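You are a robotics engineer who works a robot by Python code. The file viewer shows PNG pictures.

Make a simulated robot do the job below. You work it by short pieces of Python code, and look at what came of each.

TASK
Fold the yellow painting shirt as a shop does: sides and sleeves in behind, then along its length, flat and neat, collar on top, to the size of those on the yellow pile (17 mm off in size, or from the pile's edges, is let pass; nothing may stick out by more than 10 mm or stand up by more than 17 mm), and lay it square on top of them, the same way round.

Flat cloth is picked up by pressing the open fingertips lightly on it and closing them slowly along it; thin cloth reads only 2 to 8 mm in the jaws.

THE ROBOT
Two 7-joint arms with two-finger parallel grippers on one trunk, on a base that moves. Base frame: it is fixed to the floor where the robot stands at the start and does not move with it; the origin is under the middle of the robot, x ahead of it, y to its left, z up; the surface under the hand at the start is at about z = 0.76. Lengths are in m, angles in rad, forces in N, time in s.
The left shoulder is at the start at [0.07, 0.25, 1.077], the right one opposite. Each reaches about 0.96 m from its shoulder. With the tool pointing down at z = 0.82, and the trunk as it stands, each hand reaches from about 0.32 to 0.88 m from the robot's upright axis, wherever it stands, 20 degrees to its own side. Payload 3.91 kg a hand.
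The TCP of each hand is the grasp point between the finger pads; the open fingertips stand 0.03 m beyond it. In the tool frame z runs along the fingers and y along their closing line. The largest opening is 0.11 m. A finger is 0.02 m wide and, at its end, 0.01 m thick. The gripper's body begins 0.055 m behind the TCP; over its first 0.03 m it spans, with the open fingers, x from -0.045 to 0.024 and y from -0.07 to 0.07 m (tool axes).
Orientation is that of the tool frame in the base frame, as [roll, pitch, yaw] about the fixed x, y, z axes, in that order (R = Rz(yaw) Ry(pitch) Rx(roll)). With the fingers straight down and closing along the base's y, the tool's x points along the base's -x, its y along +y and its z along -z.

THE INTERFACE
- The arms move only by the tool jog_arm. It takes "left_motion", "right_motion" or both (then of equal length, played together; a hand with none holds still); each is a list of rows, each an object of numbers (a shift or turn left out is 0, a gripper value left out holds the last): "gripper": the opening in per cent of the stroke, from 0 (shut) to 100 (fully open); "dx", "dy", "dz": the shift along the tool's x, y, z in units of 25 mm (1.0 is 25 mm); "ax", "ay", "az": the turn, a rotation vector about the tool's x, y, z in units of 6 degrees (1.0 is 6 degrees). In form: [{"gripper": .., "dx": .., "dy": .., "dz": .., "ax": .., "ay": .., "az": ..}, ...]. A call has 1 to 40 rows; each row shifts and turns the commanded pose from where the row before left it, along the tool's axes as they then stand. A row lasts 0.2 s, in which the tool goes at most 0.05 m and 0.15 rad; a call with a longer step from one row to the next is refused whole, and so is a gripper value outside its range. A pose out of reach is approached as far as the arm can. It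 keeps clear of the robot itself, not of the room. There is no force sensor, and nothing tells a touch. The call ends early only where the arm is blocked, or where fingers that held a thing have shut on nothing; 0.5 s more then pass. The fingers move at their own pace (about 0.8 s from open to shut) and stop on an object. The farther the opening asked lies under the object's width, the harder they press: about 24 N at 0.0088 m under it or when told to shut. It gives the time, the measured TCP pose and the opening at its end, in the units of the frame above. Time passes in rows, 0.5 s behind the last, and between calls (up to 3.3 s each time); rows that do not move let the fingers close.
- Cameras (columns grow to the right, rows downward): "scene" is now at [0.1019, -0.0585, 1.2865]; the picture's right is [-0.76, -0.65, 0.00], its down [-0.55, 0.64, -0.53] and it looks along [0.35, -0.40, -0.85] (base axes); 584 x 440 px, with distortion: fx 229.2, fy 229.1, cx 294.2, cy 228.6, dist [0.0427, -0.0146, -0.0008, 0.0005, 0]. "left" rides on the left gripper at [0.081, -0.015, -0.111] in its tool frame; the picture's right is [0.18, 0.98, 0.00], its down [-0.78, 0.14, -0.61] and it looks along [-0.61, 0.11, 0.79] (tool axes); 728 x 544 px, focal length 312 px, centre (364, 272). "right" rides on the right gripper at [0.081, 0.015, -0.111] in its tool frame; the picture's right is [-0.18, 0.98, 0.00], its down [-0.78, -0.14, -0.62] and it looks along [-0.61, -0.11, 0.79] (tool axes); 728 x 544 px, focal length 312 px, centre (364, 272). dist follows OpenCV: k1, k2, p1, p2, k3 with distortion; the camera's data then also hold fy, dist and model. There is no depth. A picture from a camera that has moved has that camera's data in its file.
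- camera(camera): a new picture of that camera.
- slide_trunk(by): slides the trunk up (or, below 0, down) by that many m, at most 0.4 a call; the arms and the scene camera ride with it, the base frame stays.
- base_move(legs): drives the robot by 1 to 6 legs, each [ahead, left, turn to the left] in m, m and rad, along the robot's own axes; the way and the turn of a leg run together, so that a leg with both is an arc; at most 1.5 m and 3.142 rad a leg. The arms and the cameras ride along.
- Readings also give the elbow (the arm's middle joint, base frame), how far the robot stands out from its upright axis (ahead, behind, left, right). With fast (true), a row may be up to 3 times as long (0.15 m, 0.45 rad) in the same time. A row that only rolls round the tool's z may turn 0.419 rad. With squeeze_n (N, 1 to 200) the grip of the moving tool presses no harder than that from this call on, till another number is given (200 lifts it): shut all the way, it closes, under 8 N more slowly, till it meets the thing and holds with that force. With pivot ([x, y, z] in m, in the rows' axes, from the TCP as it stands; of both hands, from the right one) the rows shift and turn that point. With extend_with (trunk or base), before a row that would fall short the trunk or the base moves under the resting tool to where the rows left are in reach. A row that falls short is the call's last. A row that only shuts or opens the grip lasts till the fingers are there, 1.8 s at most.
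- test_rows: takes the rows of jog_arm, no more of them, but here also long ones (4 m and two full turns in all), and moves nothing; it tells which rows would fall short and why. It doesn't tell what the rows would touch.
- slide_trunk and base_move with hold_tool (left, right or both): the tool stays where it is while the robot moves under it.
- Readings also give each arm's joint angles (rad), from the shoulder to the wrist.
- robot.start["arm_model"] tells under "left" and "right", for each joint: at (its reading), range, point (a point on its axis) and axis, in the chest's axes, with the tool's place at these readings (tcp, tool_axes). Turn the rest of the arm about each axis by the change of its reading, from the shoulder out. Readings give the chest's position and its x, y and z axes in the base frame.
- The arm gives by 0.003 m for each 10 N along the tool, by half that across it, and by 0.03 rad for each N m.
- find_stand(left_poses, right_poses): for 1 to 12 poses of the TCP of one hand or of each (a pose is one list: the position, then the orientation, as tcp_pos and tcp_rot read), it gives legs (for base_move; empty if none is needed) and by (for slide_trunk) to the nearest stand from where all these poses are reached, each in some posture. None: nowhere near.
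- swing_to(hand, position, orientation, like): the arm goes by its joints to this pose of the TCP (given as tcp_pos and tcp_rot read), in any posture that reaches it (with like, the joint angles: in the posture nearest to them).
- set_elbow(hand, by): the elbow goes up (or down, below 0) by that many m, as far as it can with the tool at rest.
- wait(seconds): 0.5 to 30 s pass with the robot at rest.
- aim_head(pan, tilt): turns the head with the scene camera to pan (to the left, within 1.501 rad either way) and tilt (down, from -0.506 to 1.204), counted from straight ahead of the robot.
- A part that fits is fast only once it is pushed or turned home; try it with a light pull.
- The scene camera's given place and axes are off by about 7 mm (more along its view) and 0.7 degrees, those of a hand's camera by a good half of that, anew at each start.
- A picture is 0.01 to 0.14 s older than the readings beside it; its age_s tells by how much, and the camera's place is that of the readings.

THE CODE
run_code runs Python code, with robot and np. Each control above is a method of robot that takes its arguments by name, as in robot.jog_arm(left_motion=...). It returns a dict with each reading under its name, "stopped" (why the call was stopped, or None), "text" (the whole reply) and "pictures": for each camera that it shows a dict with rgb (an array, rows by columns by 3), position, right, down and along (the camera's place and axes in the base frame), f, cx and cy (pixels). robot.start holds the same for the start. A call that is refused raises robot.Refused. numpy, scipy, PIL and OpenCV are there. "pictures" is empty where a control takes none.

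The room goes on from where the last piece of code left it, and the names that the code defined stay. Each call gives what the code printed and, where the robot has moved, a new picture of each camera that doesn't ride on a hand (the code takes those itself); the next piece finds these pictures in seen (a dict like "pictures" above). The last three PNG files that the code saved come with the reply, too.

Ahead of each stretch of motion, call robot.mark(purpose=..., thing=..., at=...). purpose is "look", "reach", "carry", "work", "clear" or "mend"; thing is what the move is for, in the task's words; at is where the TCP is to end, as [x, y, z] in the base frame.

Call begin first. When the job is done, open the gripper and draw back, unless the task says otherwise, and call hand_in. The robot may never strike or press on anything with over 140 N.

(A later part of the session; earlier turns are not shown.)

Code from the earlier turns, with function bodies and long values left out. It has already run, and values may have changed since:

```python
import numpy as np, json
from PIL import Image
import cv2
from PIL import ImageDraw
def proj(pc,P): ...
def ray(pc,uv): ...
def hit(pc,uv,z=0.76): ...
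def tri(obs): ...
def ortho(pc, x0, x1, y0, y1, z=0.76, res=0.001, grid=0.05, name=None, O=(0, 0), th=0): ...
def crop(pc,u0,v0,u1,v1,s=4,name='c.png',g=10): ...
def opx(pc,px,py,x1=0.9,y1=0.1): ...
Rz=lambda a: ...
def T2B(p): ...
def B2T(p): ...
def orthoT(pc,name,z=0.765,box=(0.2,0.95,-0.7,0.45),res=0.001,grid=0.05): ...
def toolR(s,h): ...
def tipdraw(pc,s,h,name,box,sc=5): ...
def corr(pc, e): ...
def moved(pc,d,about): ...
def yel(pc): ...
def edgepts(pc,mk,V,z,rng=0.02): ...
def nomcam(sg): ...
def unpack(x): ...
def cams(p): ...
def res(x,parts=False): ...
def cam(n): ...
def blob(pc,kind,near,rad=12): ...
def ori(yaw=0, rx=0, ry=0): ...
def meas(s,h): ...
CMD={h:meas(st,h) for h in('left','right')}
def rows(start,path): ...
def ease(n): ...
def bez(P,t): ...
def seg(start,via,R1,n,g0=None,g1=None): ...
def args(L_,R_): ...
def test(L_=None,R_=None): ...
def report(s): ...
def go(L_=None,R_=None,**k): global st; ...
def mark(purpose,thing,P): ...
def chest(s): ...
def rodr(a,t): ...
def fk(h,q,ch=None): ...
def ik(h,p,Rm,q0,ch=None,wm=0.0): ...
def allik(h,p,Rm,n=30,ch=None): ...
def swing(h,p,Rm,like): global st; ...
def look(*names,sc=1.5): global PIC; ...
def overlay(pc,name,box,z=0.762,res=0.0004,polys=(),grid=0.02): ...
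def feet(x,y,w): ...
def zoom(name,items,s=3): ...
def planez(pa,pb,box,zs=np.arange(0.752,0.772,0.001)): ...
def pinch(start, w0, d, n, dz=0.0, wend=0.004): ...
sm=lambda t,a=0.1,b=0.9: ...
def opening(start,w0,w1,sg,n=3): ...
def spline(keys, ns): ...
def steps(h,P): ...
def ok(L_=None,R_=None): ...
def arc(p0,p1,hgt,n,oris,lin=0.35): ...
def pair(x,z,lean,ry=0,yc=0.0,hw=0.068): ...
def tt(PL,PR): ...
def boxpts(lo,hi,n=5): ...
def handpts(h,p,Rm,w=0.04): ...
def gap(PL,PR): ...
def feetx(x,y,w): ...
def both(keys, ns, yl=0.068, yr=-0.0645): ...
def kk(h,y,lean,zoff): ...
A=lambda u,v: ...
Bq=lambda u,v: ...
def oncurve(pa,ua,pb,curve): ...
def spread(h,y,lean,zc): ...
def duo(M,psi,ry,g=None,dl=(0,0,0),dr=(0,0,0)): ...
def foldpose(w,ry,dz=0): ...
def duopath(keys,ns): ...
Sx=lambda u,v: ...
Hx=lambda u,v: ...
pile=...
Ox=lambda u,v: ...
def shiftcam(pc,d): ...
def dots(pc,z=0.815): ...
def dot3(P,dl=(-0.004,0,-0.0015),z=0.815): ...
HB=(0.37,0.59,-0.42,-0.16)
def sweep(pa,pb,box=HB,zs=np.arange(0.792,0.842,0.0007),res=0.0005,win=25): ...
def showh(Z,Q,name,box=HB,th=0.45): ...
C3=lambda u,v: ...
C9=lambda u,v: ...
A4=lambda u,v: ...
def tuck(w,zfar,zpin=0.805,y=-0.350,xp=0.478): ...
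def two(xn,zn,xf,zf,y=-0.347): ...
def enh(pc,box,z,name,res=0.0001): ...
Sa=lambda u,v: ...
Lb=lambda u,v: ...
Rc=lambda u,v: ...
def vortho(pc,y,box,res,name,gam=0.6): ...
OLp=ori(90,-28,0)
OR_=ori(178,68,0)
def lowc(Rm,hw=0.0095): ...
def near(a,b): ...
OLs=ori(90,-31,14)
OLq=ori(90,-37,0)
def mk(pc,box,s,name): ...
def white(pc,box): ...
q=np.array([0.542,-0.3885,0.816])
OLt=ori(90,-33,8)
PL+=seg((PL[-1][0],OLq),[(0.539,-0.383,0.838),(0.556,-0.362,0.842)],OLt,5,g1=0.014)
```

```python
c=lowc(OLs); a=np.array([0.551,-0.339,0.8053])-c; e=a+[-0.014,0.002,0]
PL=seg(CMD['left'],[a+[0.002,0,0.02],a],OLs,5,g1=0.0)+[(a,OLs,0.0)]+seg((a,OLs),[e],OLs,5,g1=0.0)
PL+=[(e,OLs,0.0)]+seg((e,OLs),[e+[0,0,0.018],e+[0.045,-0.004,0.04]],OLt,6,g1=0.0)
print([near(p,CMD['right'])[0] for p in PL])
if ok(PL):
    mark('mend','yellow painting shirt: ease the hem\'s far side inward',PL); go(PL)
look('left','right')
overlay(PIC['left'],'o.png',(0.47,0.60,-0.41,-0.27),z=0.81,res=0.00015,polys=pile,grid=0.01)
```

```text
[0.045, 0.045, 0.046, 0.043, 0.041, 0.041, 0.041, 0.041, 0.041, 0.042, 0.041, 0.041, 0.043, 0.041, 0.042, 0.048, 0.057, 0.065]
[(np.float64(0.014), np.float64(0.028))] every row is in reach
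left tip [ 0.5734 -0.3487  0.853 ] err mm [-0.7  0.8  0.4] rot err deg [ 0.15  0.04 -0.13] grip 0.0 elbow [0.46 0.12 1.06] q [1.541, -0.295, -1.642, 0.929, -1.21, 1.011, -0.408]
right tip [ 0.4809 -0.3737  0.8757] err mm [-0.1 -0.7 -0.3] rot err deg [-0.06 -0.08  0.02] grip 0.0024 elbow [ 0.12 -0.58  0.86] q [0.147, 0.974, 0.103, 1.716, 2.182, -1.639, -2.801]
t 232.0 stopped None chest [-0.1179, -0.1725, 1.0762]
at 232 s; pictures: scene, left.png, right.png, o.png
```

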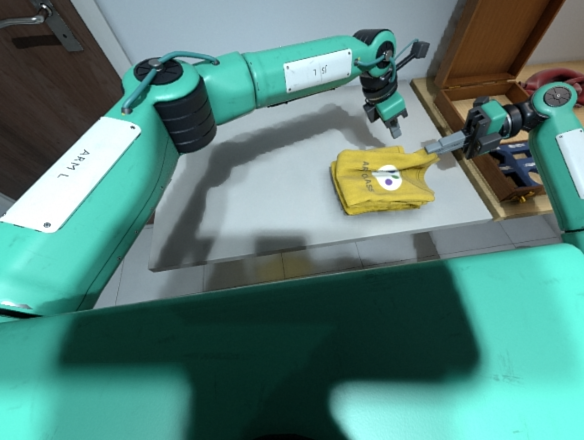

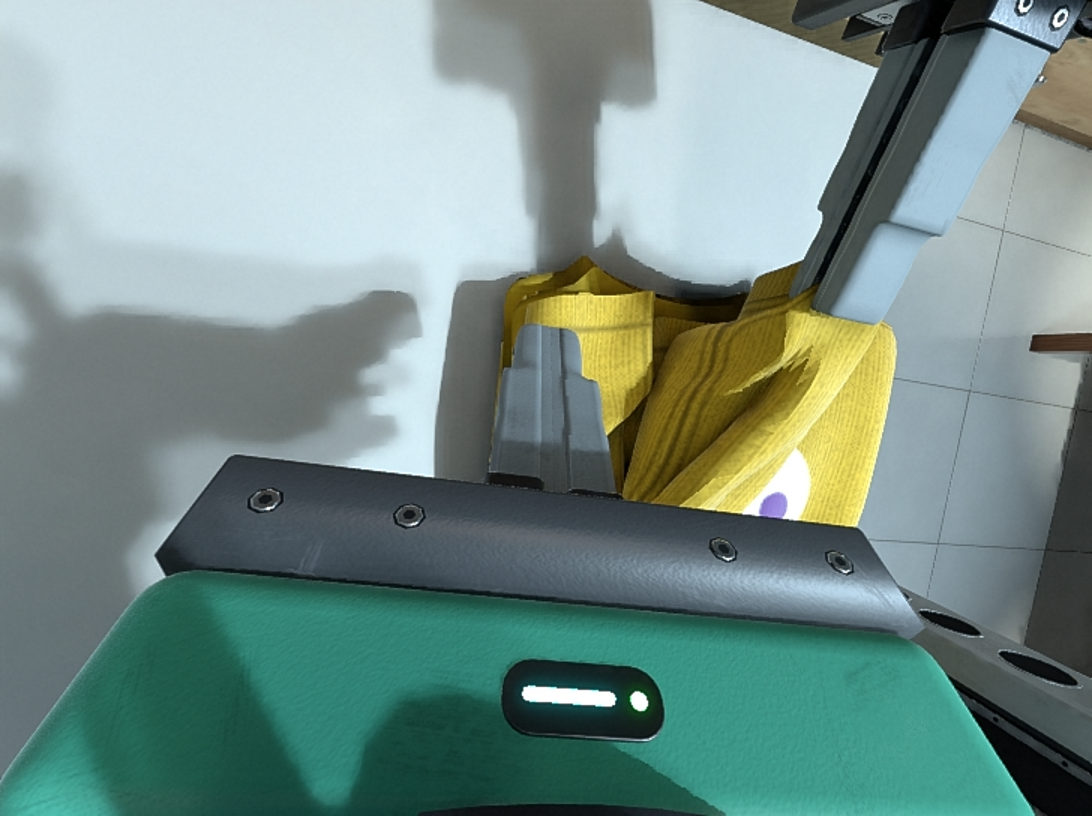

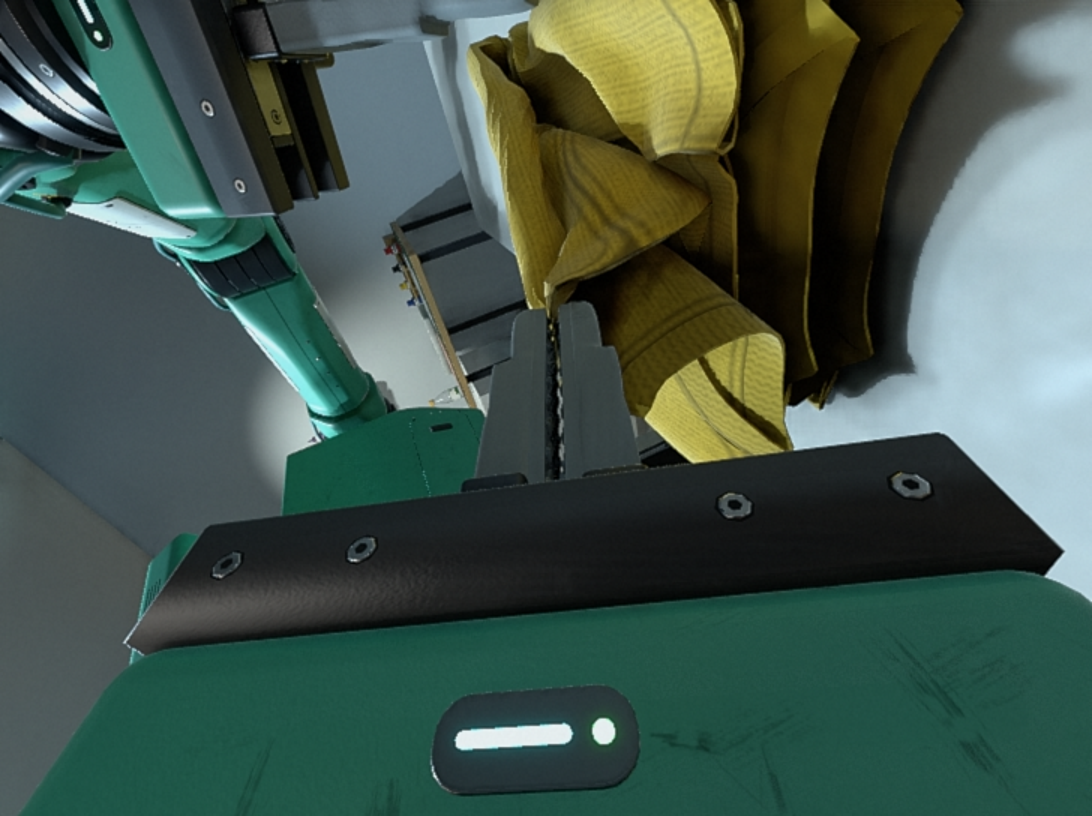

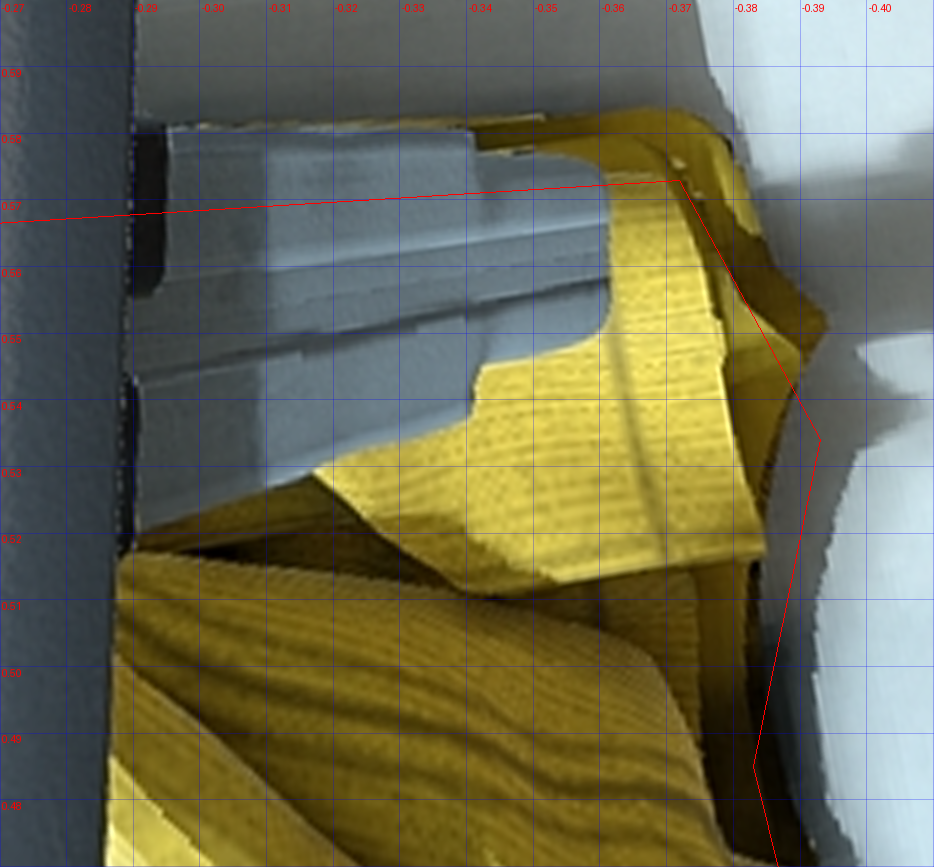

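```python
mk(PIC['left'],(335,180,495,335),6,'a.png'); mk(PIC['right'],(300,0,520,150),5,'b.png')
vortho(PIC['right'],-0.335,(0.48,0.57,0.79,0.86),0.0001,'v.png',gam=0.7)
```

```text
at 232 s; pictures: a.png, b.png, v.png
```

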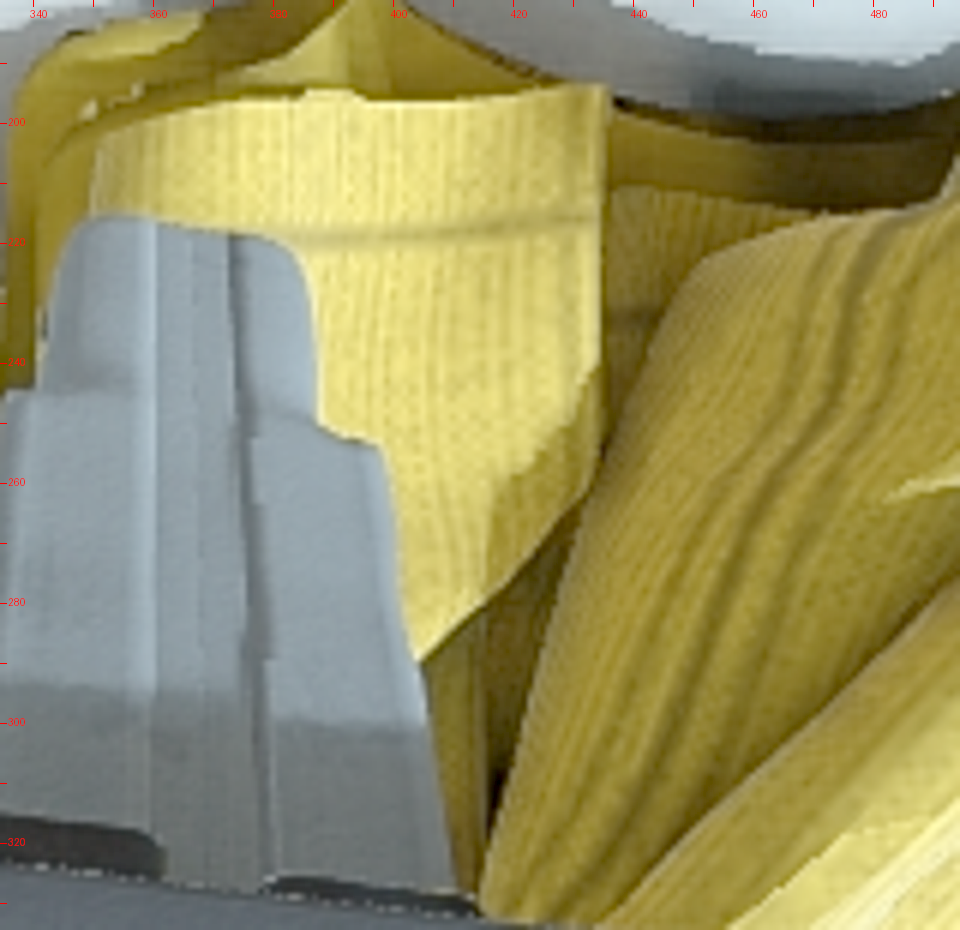

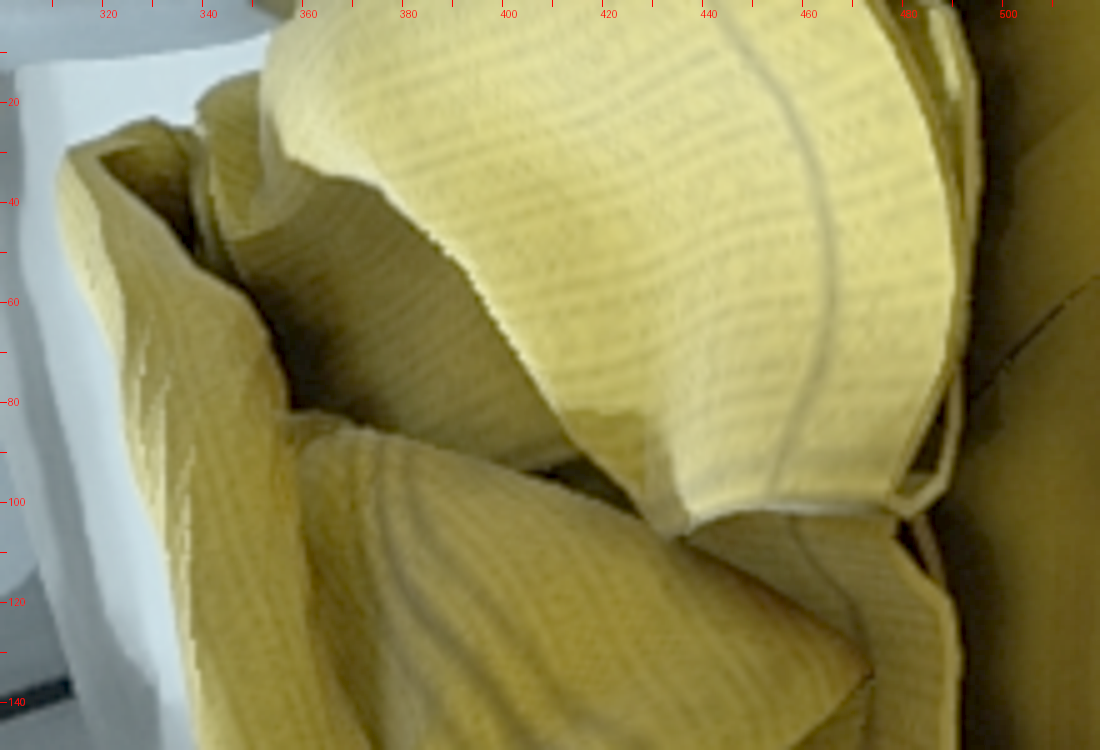

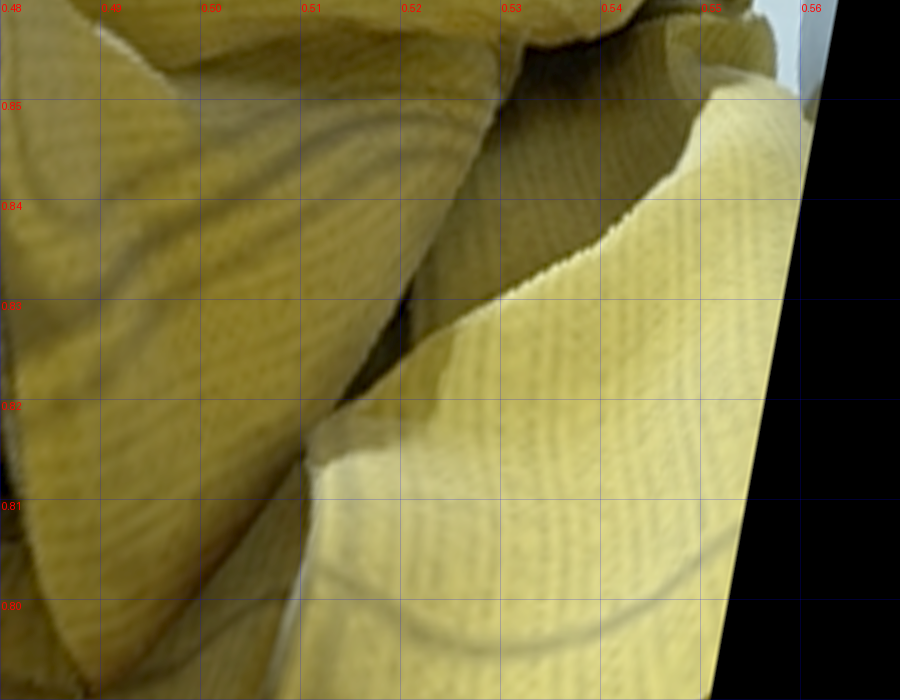

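```python
PR=seg(CMD['right'],[(0.484,-0.366,0.90),(0.505,-0.362,0.902)],OR_,4,g1=0.0)
PR+=seg((PR[-1][0],OR_),[(0.527,-0.364,0.892),(0.557,-0.370,0.865),(0.560,-0.3725,0.830)],OR_,8,g1=0.0)
PL=seg(CMD['left'],[(0.60,-0.335,0.89),(0.575,-0.30,0.94)],OLp,7,g1=0.09); PL[0]=(PL[0][0],PL[0][1],0.01); PL[1]=(PL[1][0],PL[1][1],0.03); PL[2]=(PL[2][0],PL[2][1],0.05); PL+=[PL[-1]]*5
print([round(float(gap([p],[q])),3) for p,q in zip(PL,PR)])
if ok(PL,PR):
    mark('mend','yellow painting shirt: lay the far shoulder back',PR); go(PL,PR)
look('left','right'); PA=dict(PIC)
overlay(PIC['left'],'o.png',(0.37,0.60,-0.42,-0.2),z=0.825,res=0.00025,polys=pile,grid=0.01)
```

```text
[0.051, 0.051, 0.046, 0.04, 0.035, 0.035, 0.047, 0.054, 0.064, 0.074, 0.084, 0.091]
[(np.float64(0.019), np.float64(0.03)), (np.float64(0.016), np.float64(0.0))] every row is in reach
left tip [ 0.5737 -0.2985  0.9403] err mm [-1.3  1.5  0.3] rot err deg [ 0.1  -0.08 -0.01] grip 0.0899 elbow [0.46 0.16 1.14] q [1.742, -0.171, -1.641, 1.161, -1.258, 1.07, -0.267]
right tip [ 0.5601 -0.3727  0.8297] err mm [ 0.1 -0.2 -0.3] rot err deg [-0.17 -0.02  0.14] grip 0.0024 elbow [ 0.19 -0.55  0.84] q [0.415, 0.86, -0.131, 1.436, 2.061, -1.686, -2.909]
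t 234.9 stopped None chest [-0.1173, -0.1724, 1.0771]
at 235 s; pictures: scene, left.png, right.png, o.png
```

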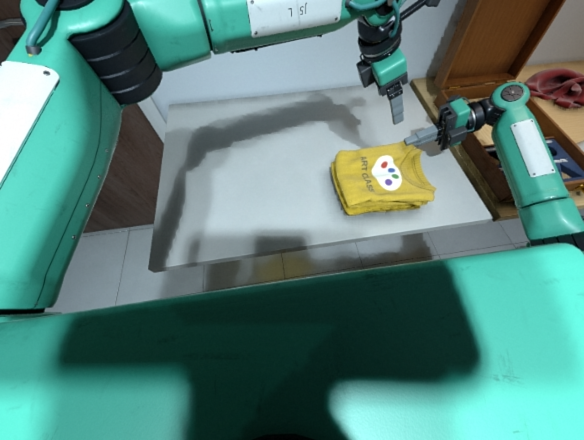

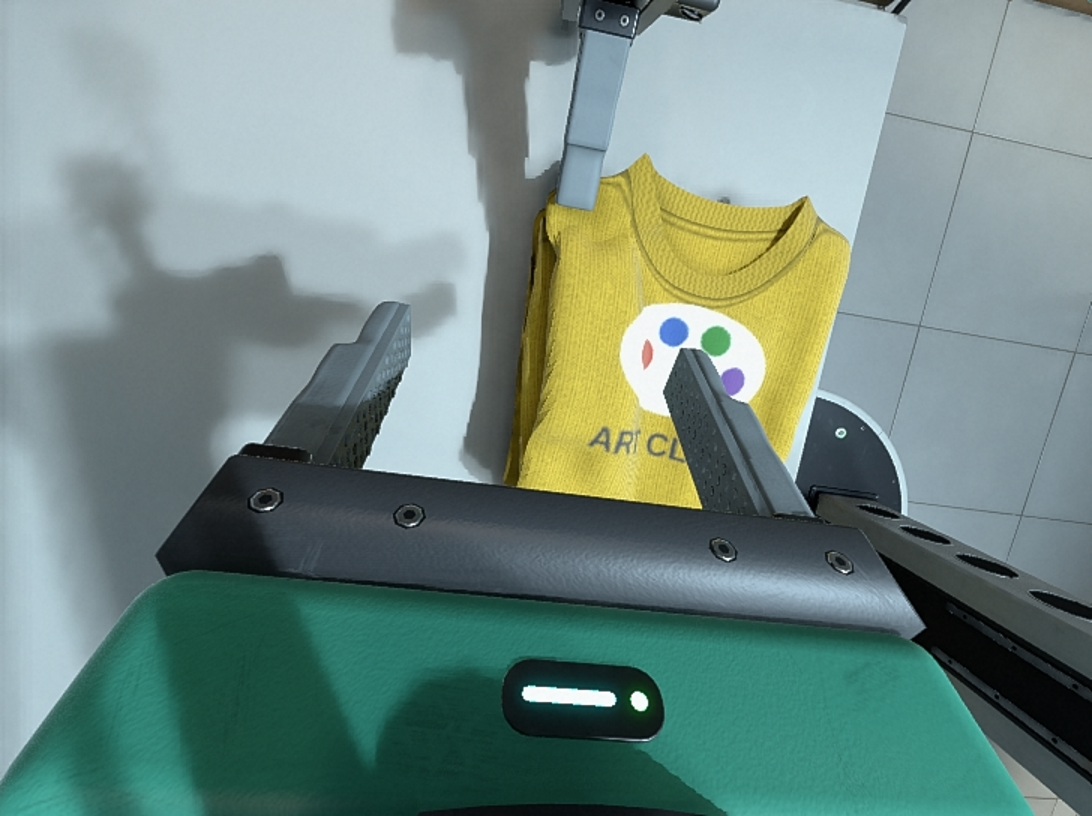

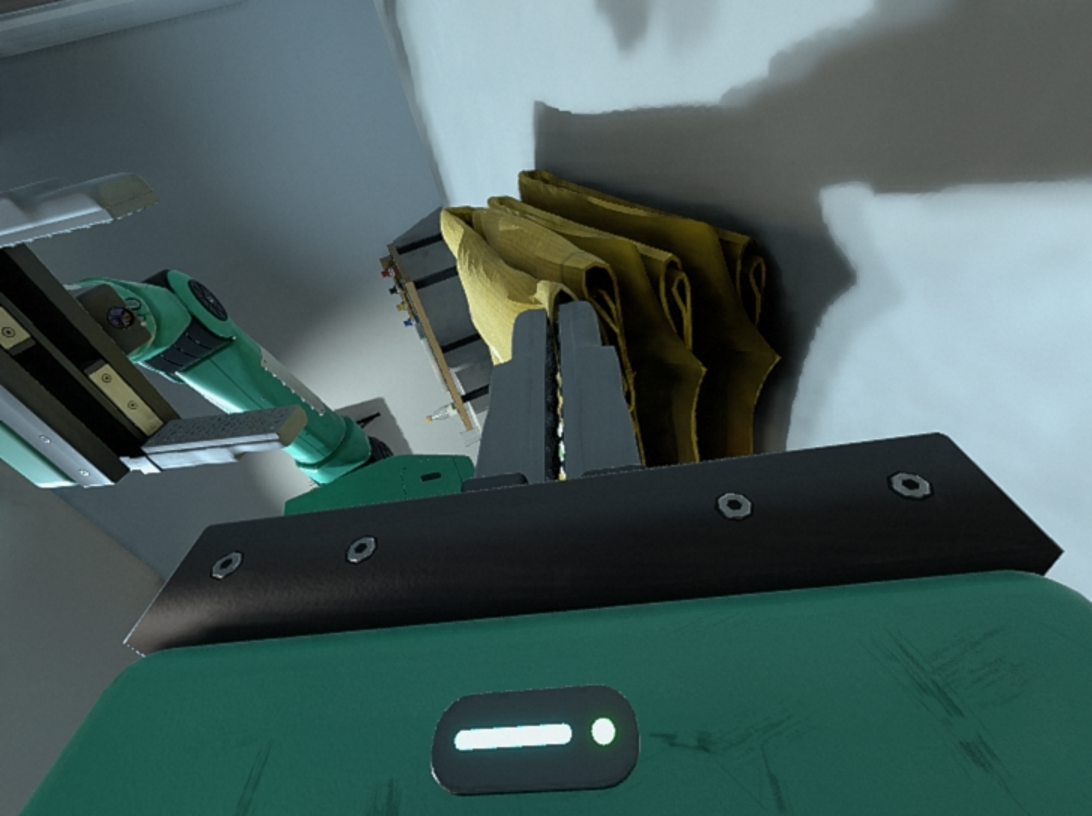

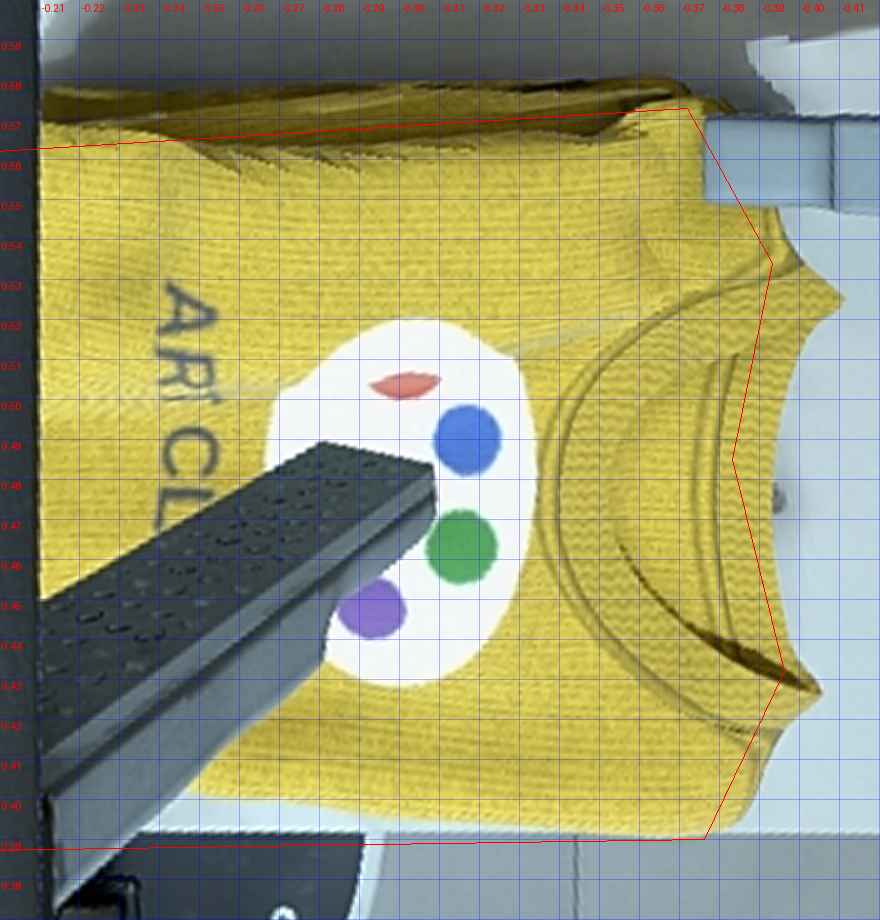

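```python
def rim(boxS,boxL,step=25,zmin=0.812):
    Cs=white(PIC['scene'],boxS); Cl=white(PIC['left'],boxL); Lc=shiftcam(PIC['left'],(-0.004,0,-0.0015))
    for uv in Cl[::step]:
        zs=np.arange(zmin,0.852,0.0005); X=[hit(Lc,uv,z) for z in zs]; d=np.array([np.linalg.norm(Cs-proj(PIC['scene'],x),axis=1).min() for x in X]); i=d.argmin()
        p=B2T(X[i])
        if p[0]>0.49: print(uv.round(),p.round(3),round(d[i],2))
dot3(PIC); rim((368,150,406,195),(408,196,515,282))
crop(PIC['scene'],315,130,455,230,s=7,name='c.png',g=0)
mk(PIC['right'],(280,100,460,280),5,'b.png')
```

```text
red [ 0.5003 -0.3011  0.8252] [0.1 0.3]
blue [ 0.4849 -0.3168  0.8196] [0.1 0.2]
green [ 0.46   -0.3151  0.8271] [0.5 1.1 1.2]
purple [ 0.4447 -0.2935  0.8261] [0.  0.1]
[447. 201.] [ 0.491 -0.334  0.823] 0.05
[443. 202.] [ 0.494 -0.333  0.822] 0.09
[438. 202.] [ 0.498 -0.332  0.821] 0.08
[434. 202.] [ 0.502 -0.331  0.822] 0.05
[430. 203.] [ 0.506 -0.329  0.825] 0.09
[427. 204.] [ 0.51  -0.328  0.829] 0.03
[426. 208.] [ 0.512 -0.324  0.835] 0.04
[423. 212.] [ 0.515 -0.32   0.838] 0.12
[419. 216.] [ 0.517 -0.317  0.839] 0.06
[417. 219.] [ 0.519 -0.313  0.839] 0.05
[415. 224.] [ 0.52  -0.309  0.839] 0.04
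[413. 228.] [ 0.521 -0.306  0.839] 0.04
[413. 232.] [ 0.521 -0.302  0.838] 0.1
[412. 236.] [ 0.52  -0.299  0.839] 0.05
[413. 240.] [ 0.52  -0.295  0.839] 0.11
[414. 244.] [ 0.518 -0.292  0.84 ] 0.1
[415. 249.] [ 0.516 -0.289  0.84 ] 0.1
[417. 253.] [ 0.514 -0.286  0.839] 0.05
[419. 257.] [ 0.512 -0.283  0.84 ] 0.07
[422. 261.] [ 0.508 -0.279  0.839] 0.05
[424. 265.] [ 0.504 -0.276  0.835] 0.01
[425. 269.] [ 0.501 -0.271  0.825] 0.01
[426. 272.] [ 0.498 -0.268  0.822] 0.01
[430. 274.] [ 0.497 -0.269  0.832] 0.04
[434. 275.] [ 0.496 -0.269  0.842] 0.03
[439. 276.] [ 0.496 -0.27   0.851] 0.05
[443. 259.] [ 0.495 -0.285  0.851] 3.99
[444. 255.] [ 0.495 -0.288  0.851] 4.51
[446. 250.] [ 0.494 -0.292  0.851] 4.83
[448. 246.] [ 0.493 -0.295  0.851] 5.28
[449. 242.] [ 0.492 -0.299  0.851] 4.87
[451. 238.] [ 0.492 -0.302  0.851] 3.91
[453. 234.] [ 0.491 -0.306  0.851] 2.58
at 235 s; pictures: c.png, b.png
```

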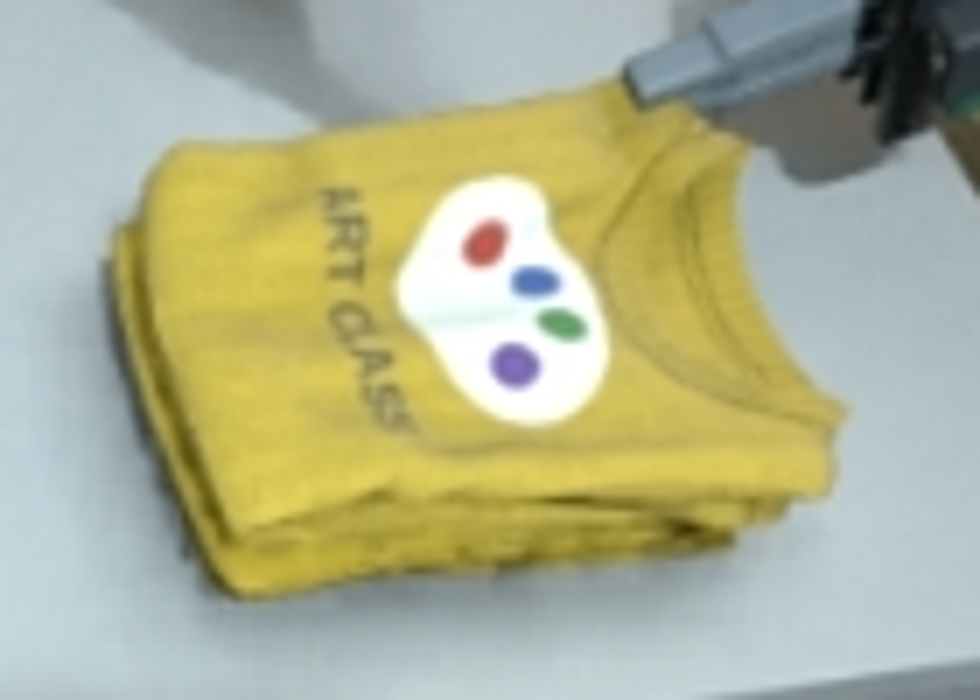

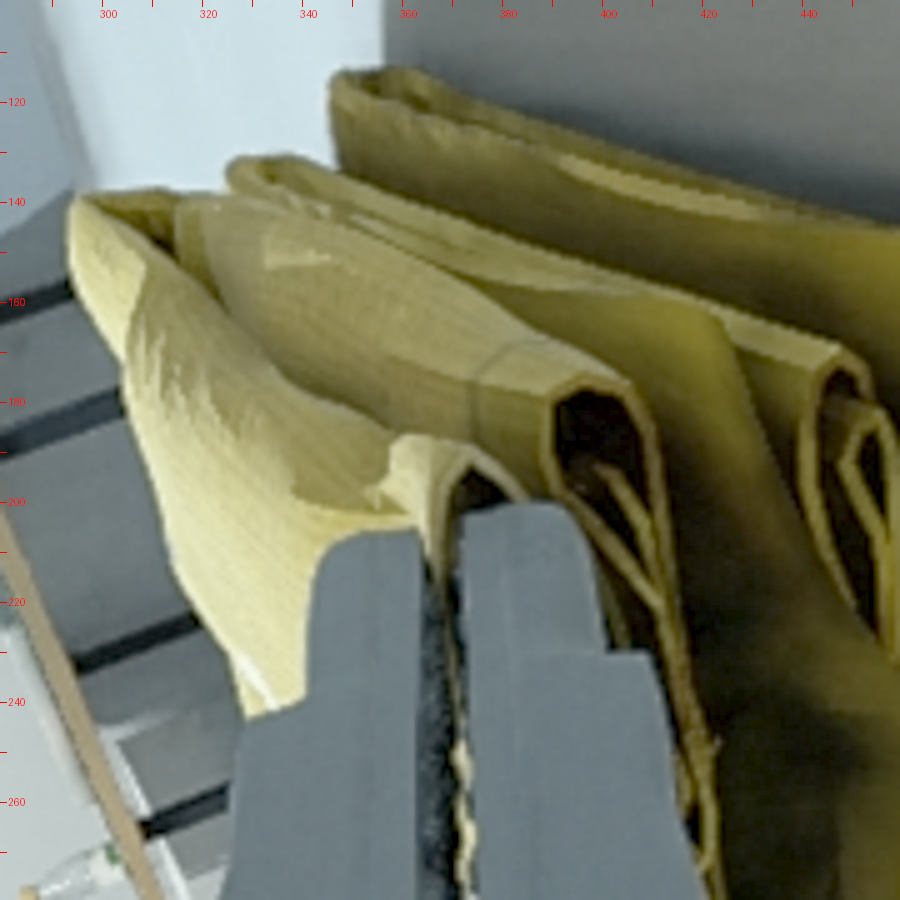

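```python
PR=seg(CMD['right'],[(0.564,-0.371,0.845),(0.572,-0.364,0.845),(0.570,-0.365,0.830)],OR_,6,g1=0.0)
if ok(None,PR):
    mark('mend','yellow painting shirt: draw the top flat',PR); go(None,PR)
look('left')
overlay(PIC['left'],'o.png',(0.37,0.60,-0.42,-0.2),z=0.825,res=0.00025,polys=pile,grid=0.01)
dot3(PIC); rim((368,150,406,195),(402,196,515,284))
mk(PIC['right'],(280,100,460,280),5,'b.png')
```

```text
[(np.float64(0.006), np.float64(0.0))] every row is in reach
left tip [ 0.5738 -0.2986  0.9404] err mm [-1.2  1.4  0.4] rot err deg [ 0.1  -0.08 -0.01] grip 0.0899 elbow [0.46 0.16 1.14] q [1.742, -0.173, -1.641, 1.161, -1.258, 1.07, -0.267]
right tip [ 0.5699 -0.3658  0.8298] err mm [-0.1 -0.8 -0.2] rot err deg [-0.17 -0.02  0.14] grip 0.0024 elbow [ 0.2  -0.54  0.84] q [0.447, 0.84, -0.148, 1.417, 2.042, -1.686, -2.902]
t 236.4 stopped None chest [-0.1172, -0.1725, 1.0771]
red [ 0.5041 -0.3003  0.8269] [0.  0.1]
blue [ 0.4916 -0.3144  0.8229] [1.3 3.2 7.8]
green [ 0.4643 -0.3155  0.8276] [0.1 0.2]
purple [ 0.4476 -0.2946  0.8269] [0.2 0.4]
[449. 201.] [ 0.491 -0.333  0.828] 0.09
[444. 202.] [ 0.495 -0.332  0.828] 0.1
[440. 202.] [ 0.498 -0.331  0.827] 0.08
[436. 203.] [ 0.501 -0.33   0.826] 0.11
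[432. 203.] [ 0.505 -0.33   0.825] 0.1
[428. 204.] [ 0.508 -0.329  0.824] 0.1
[424. 205.] [ 0.512 -0.327  0.826] 0.03
[421. 207.] [ 0.516 -0.324  0.832] 0.09
[418. 210.] [ 0.519 -0.321  0.836] 0.04
[415. 214.] [ 0.521 -0.317  0.838] 0.05
[412. 218.] [ 0.524 -0.314  0.839] 0.11
[409. 222.] [ 0.525 -0.31   0.839] 0.09
[407. 226.] [ 0.526 -0.306  0.839] 0.05
[406. 231.] [ 0.526 -0.303  0.839] 0.08
[406. 235.] [ 0.526 -0.299  0.84 ] 0.08
[406. 239.] [ 0.525 -0.296  0.84 ] 0.04
[407. 243.] [ 0.524 -0.293  0.84 ] 0.03
[409. 247.] [ 0.522 -0.289  0.841] 0.1
[411. 251.] [ 0.52  -0.286  0.84 ] 0.03
[413. 255.] [ 0.517 -0.283  0.841] 0.09
[416. 259.] [ 0.515 -0.28   0.841] 0.07
[419. 263.] [ 0.511 -0.277  0.841] 0.02
[421. 267.] [ 0.507 -0.273  0.835] 0.06
[422. 271.] [ 0.502 -0.269  0.824] 0.09
[426. 273.] [ 0.501 -0.269  0.833] 0.01
[430. 274.] [ 0.501 -0.27   0.845] 0.05
[448. 246.] [ 0.493 -0.295  0.851] 5.71
[449. 242.] [ 0.493 -0.299  0.851] 4.26
[451. 238.] [ 0.492 -0.302  0.851] 2.83
[452. 234.] [ 0.491 -0.306  0.851] 1.38
[449. 201.] [ 0.491 -0.333  0.828] 0.09
at 236 s; pictures: scene, left.png, o.png, b.png
```

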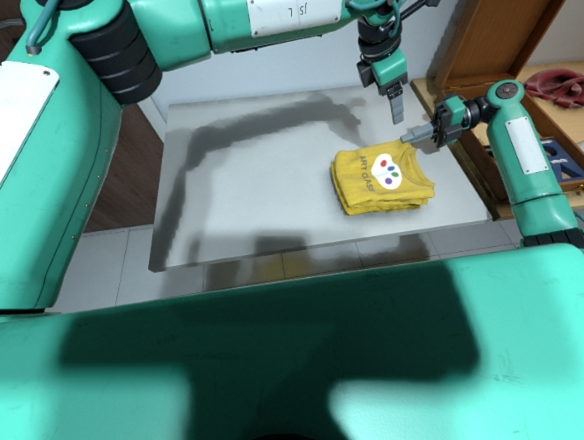

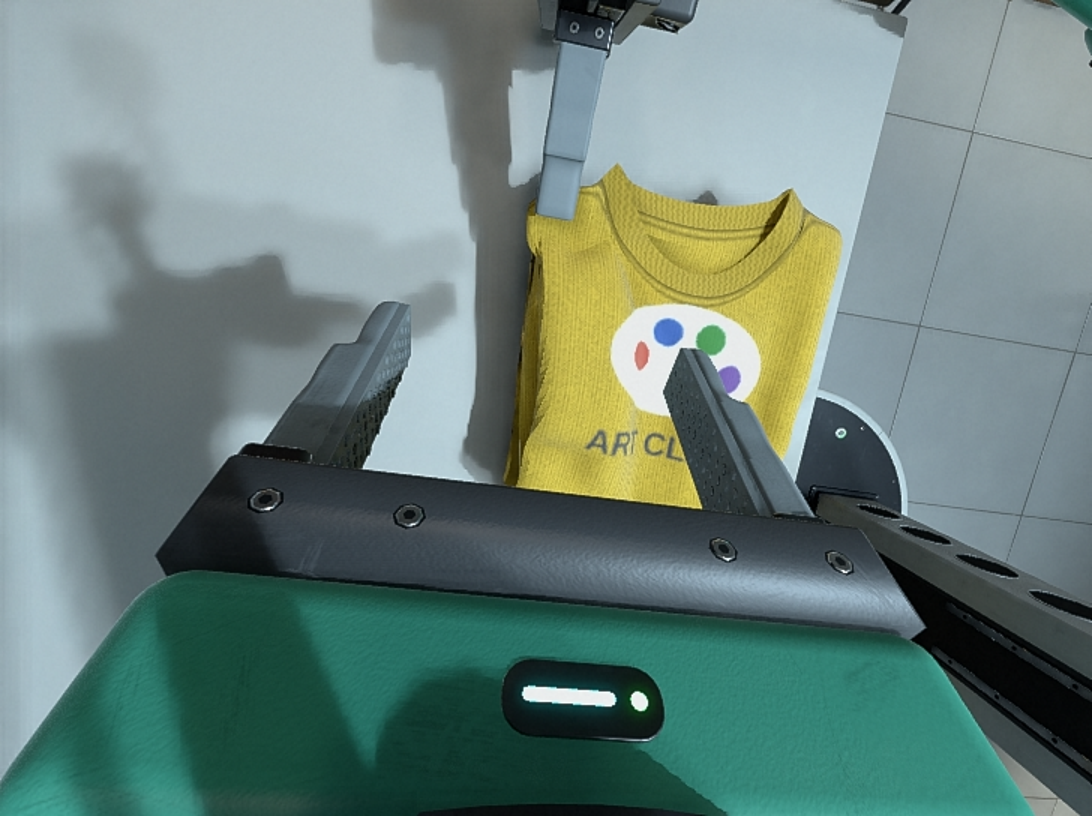

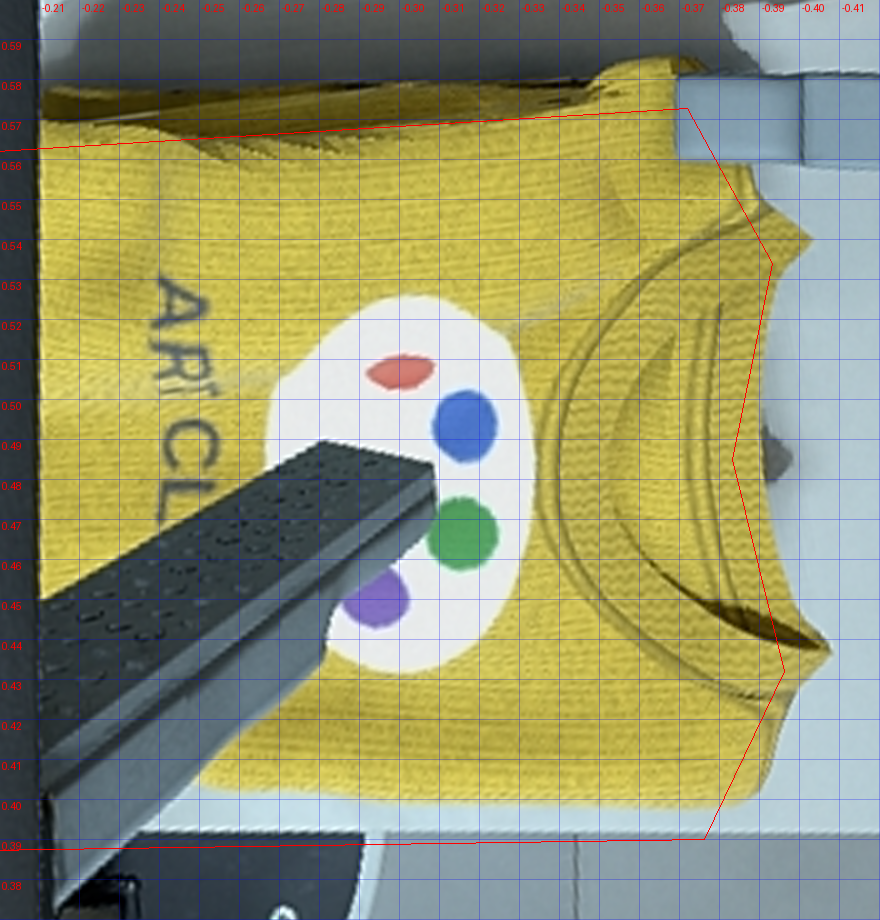

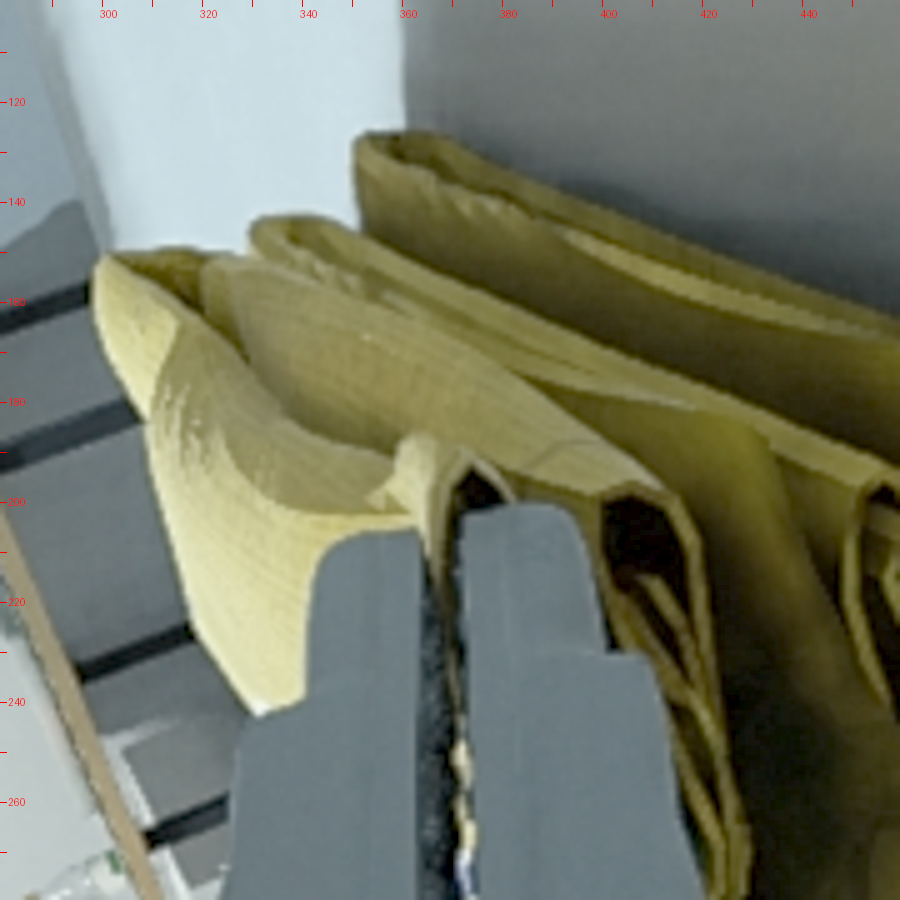

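```python
PA=dict(PIC)
PL=seg(CMD['left'],[(0.535,-0.29,0.925)],OLp,4,g1=0.10)
if ok(PL):
    mark('mend','yellow painting shirt: the hump on top',PL); go(PL)
look('left')
print(HB)
Z,Q=sweep(PA['left'],PIC['left'],zs=np.arange(0.80,0.856,0.0007),win=21)
def showh2(Z,Q,name,box=HB,th=0.45):
    Hh=Z*1000-800; im=cv2.applyColorMap(np.clip((Hh-8)/38*255,0,255).astype(np.uint8),cv2.COLORMAP_TURBO)[...,::-1].copy(); im[Q<th]=255
    I=Image.fromarray(im).resize((im.shape[1]*2,im.shape[0]*2),Image.NEAREST); D=ImageDraw.Draw(I); k=I.width/(box[3]-box[2])
    px=lambda x,y:((box[3]-y)*k,(box[1]-x)*k)
    D.line([px(*p_) for p_ in pile[0][0]+pile[0][0][:1]],fill='black')
    for x in np.arange(0.39,0.58,0.01):
        for y in np.arange(-0.40,-0.17,0.015):
            u,v=px(x,y); j,i=int(u/2),int(v/2); w=Hh[i-7:i+7,j-8:j+8][Q[i-7:i+7,j-8:j+8]>th]
            if w.size>100: D.text((u-6,v-5),f'{np.median(w):.0f}',fill='black')
    for x in np.arange(0.38,0.59,0.02): D.text((0,px(x,0)[1]-5),f'{x:.2f}',fill='red')
    for y in np.arange(-0.40,-0.16,0.02): D.text((px(0,y)[0]-12,0),f'{y:.2f}',fill='red')
    I.save(name); print(np.percentile(Hh[Q>th],[5,25,50,75,95]),(Q>th).mean())
showh2(Z,Q,'h.png')
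```

```text
[(np.float64(0.013), np.float64(0.0))] every row is in reach
left tip [ 0.5338 -0.2884  0.9249] err mm [-1.2  1.6 -0.1] rot err deg [ 0.1  -0.08  0.11] grip 0.0998 elbow [0.47 0.18 1.15] q [1.766, -0.124, -1.686, 1.337, -1.29, 0.995, -0.138]
right tip [ 0.5696 -0.3658  0.8298] err mm [-0.4 -0.8 -0.2] rot err deg [-0.17 -0.02  0.14] grip 0.0024 elbow [ 0.2  -0.54  0.84] q [0.449, 0.84, -0.147, 1.419, 2.044, -1.686, -2.901]
t 237.5 stopped None chest [-0.1175, -0.172, 1.0757]
(0.37, 0.59, -0.42, -0.16)
[ 7.7 20.3 26.6 35.7 51.1] 0.5833347902097902
at 238 s; pictures: scene, left.png, h.png
```

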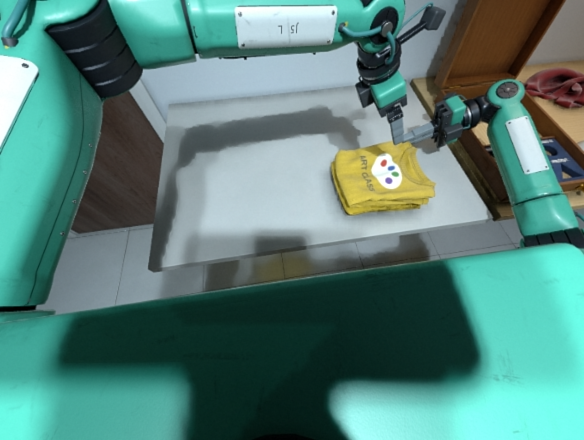

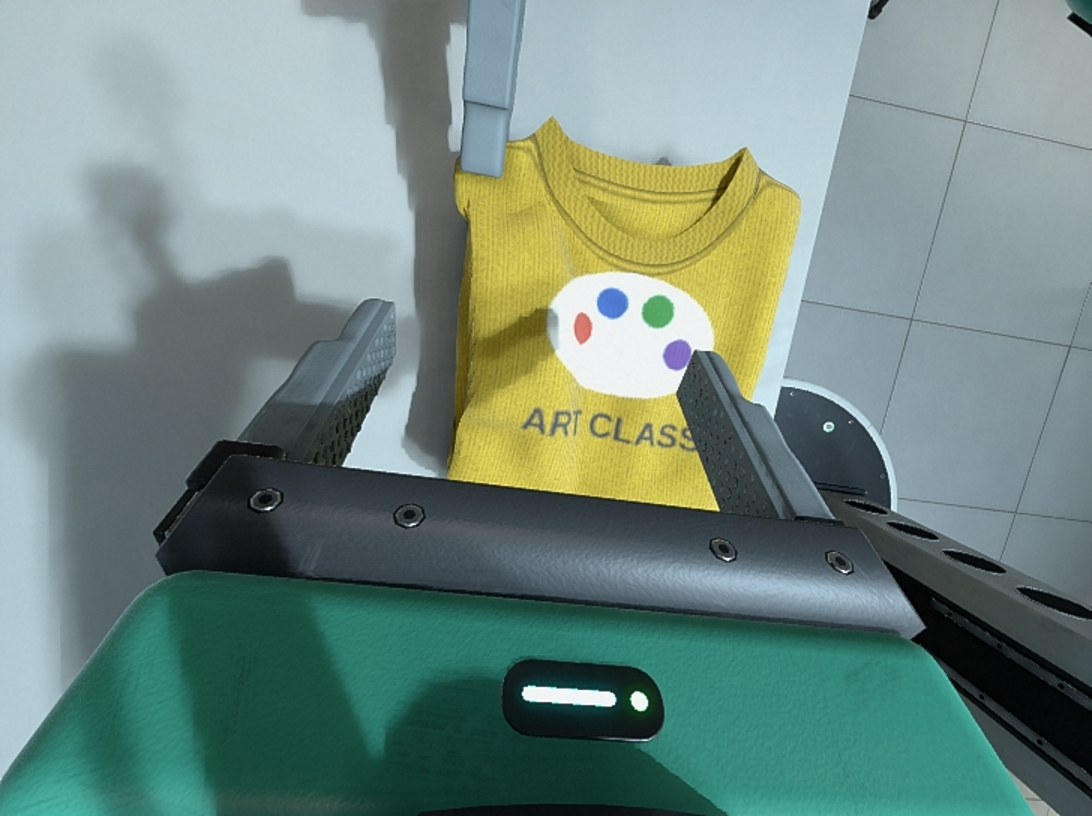

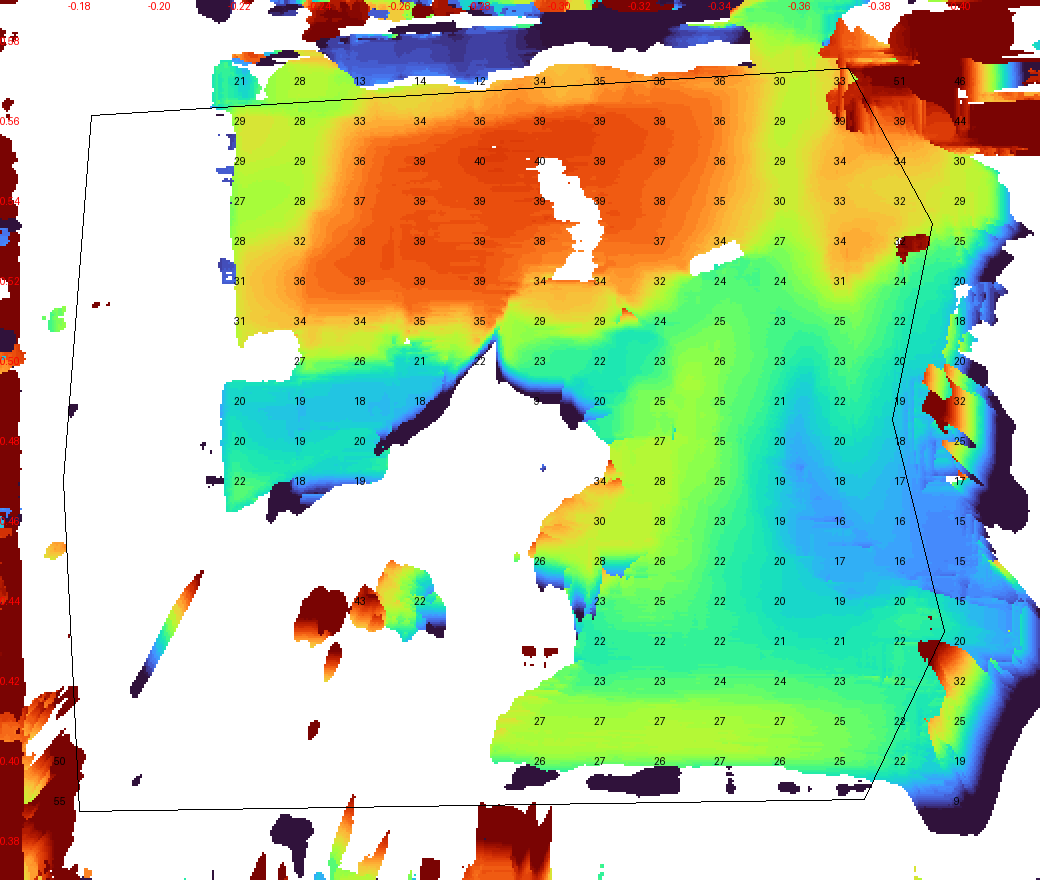

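```python
PR=seg(CMD['right'],[(0.562,-0.368,0.85),(0.555,-0.368,0.866)],OR_,4,g1=0.0)
print(gap([CMD['left']]*4,PR))
if ok(None,PR):
    mark('mend','yellow painting shirt: the far sleeve under the top',PR); go(None,PR)
look('left','right')
mk(PIC['right'],(300,40,560,320),4,'b.png')
```

```text
0.06
[(np.float64(0.012), np.float64(0.0))] every row is in reach
left tip [ 0.5339 -0.2887  0.9248] err mm [-1.1  1.3 -0.2] rot err deg [ 0.1  -0.03  0.08] grip 0.0998 elbow [0.47 0.18 1.15] q [1.765, -0.126, -1.688, 1.335, -1.29, 0.995, -0.14]
right tip [ 0.5545 -0.3685  0.8654] err mm [-0.5 -0.5 -0.6] rot err deg [-0.17 -0.02  0.14] grip 0.0024 elbow [ 0.19 -0.56  0.86] q [0.431, 0.888, -0.112, 1.499, 2.096, -1.681, -2.833]
t 238.9 stopped None chest [-0.1175, -0.1721, 1.0771]
at 239 s; pictures: scene, left.png, right.png, b.png
```

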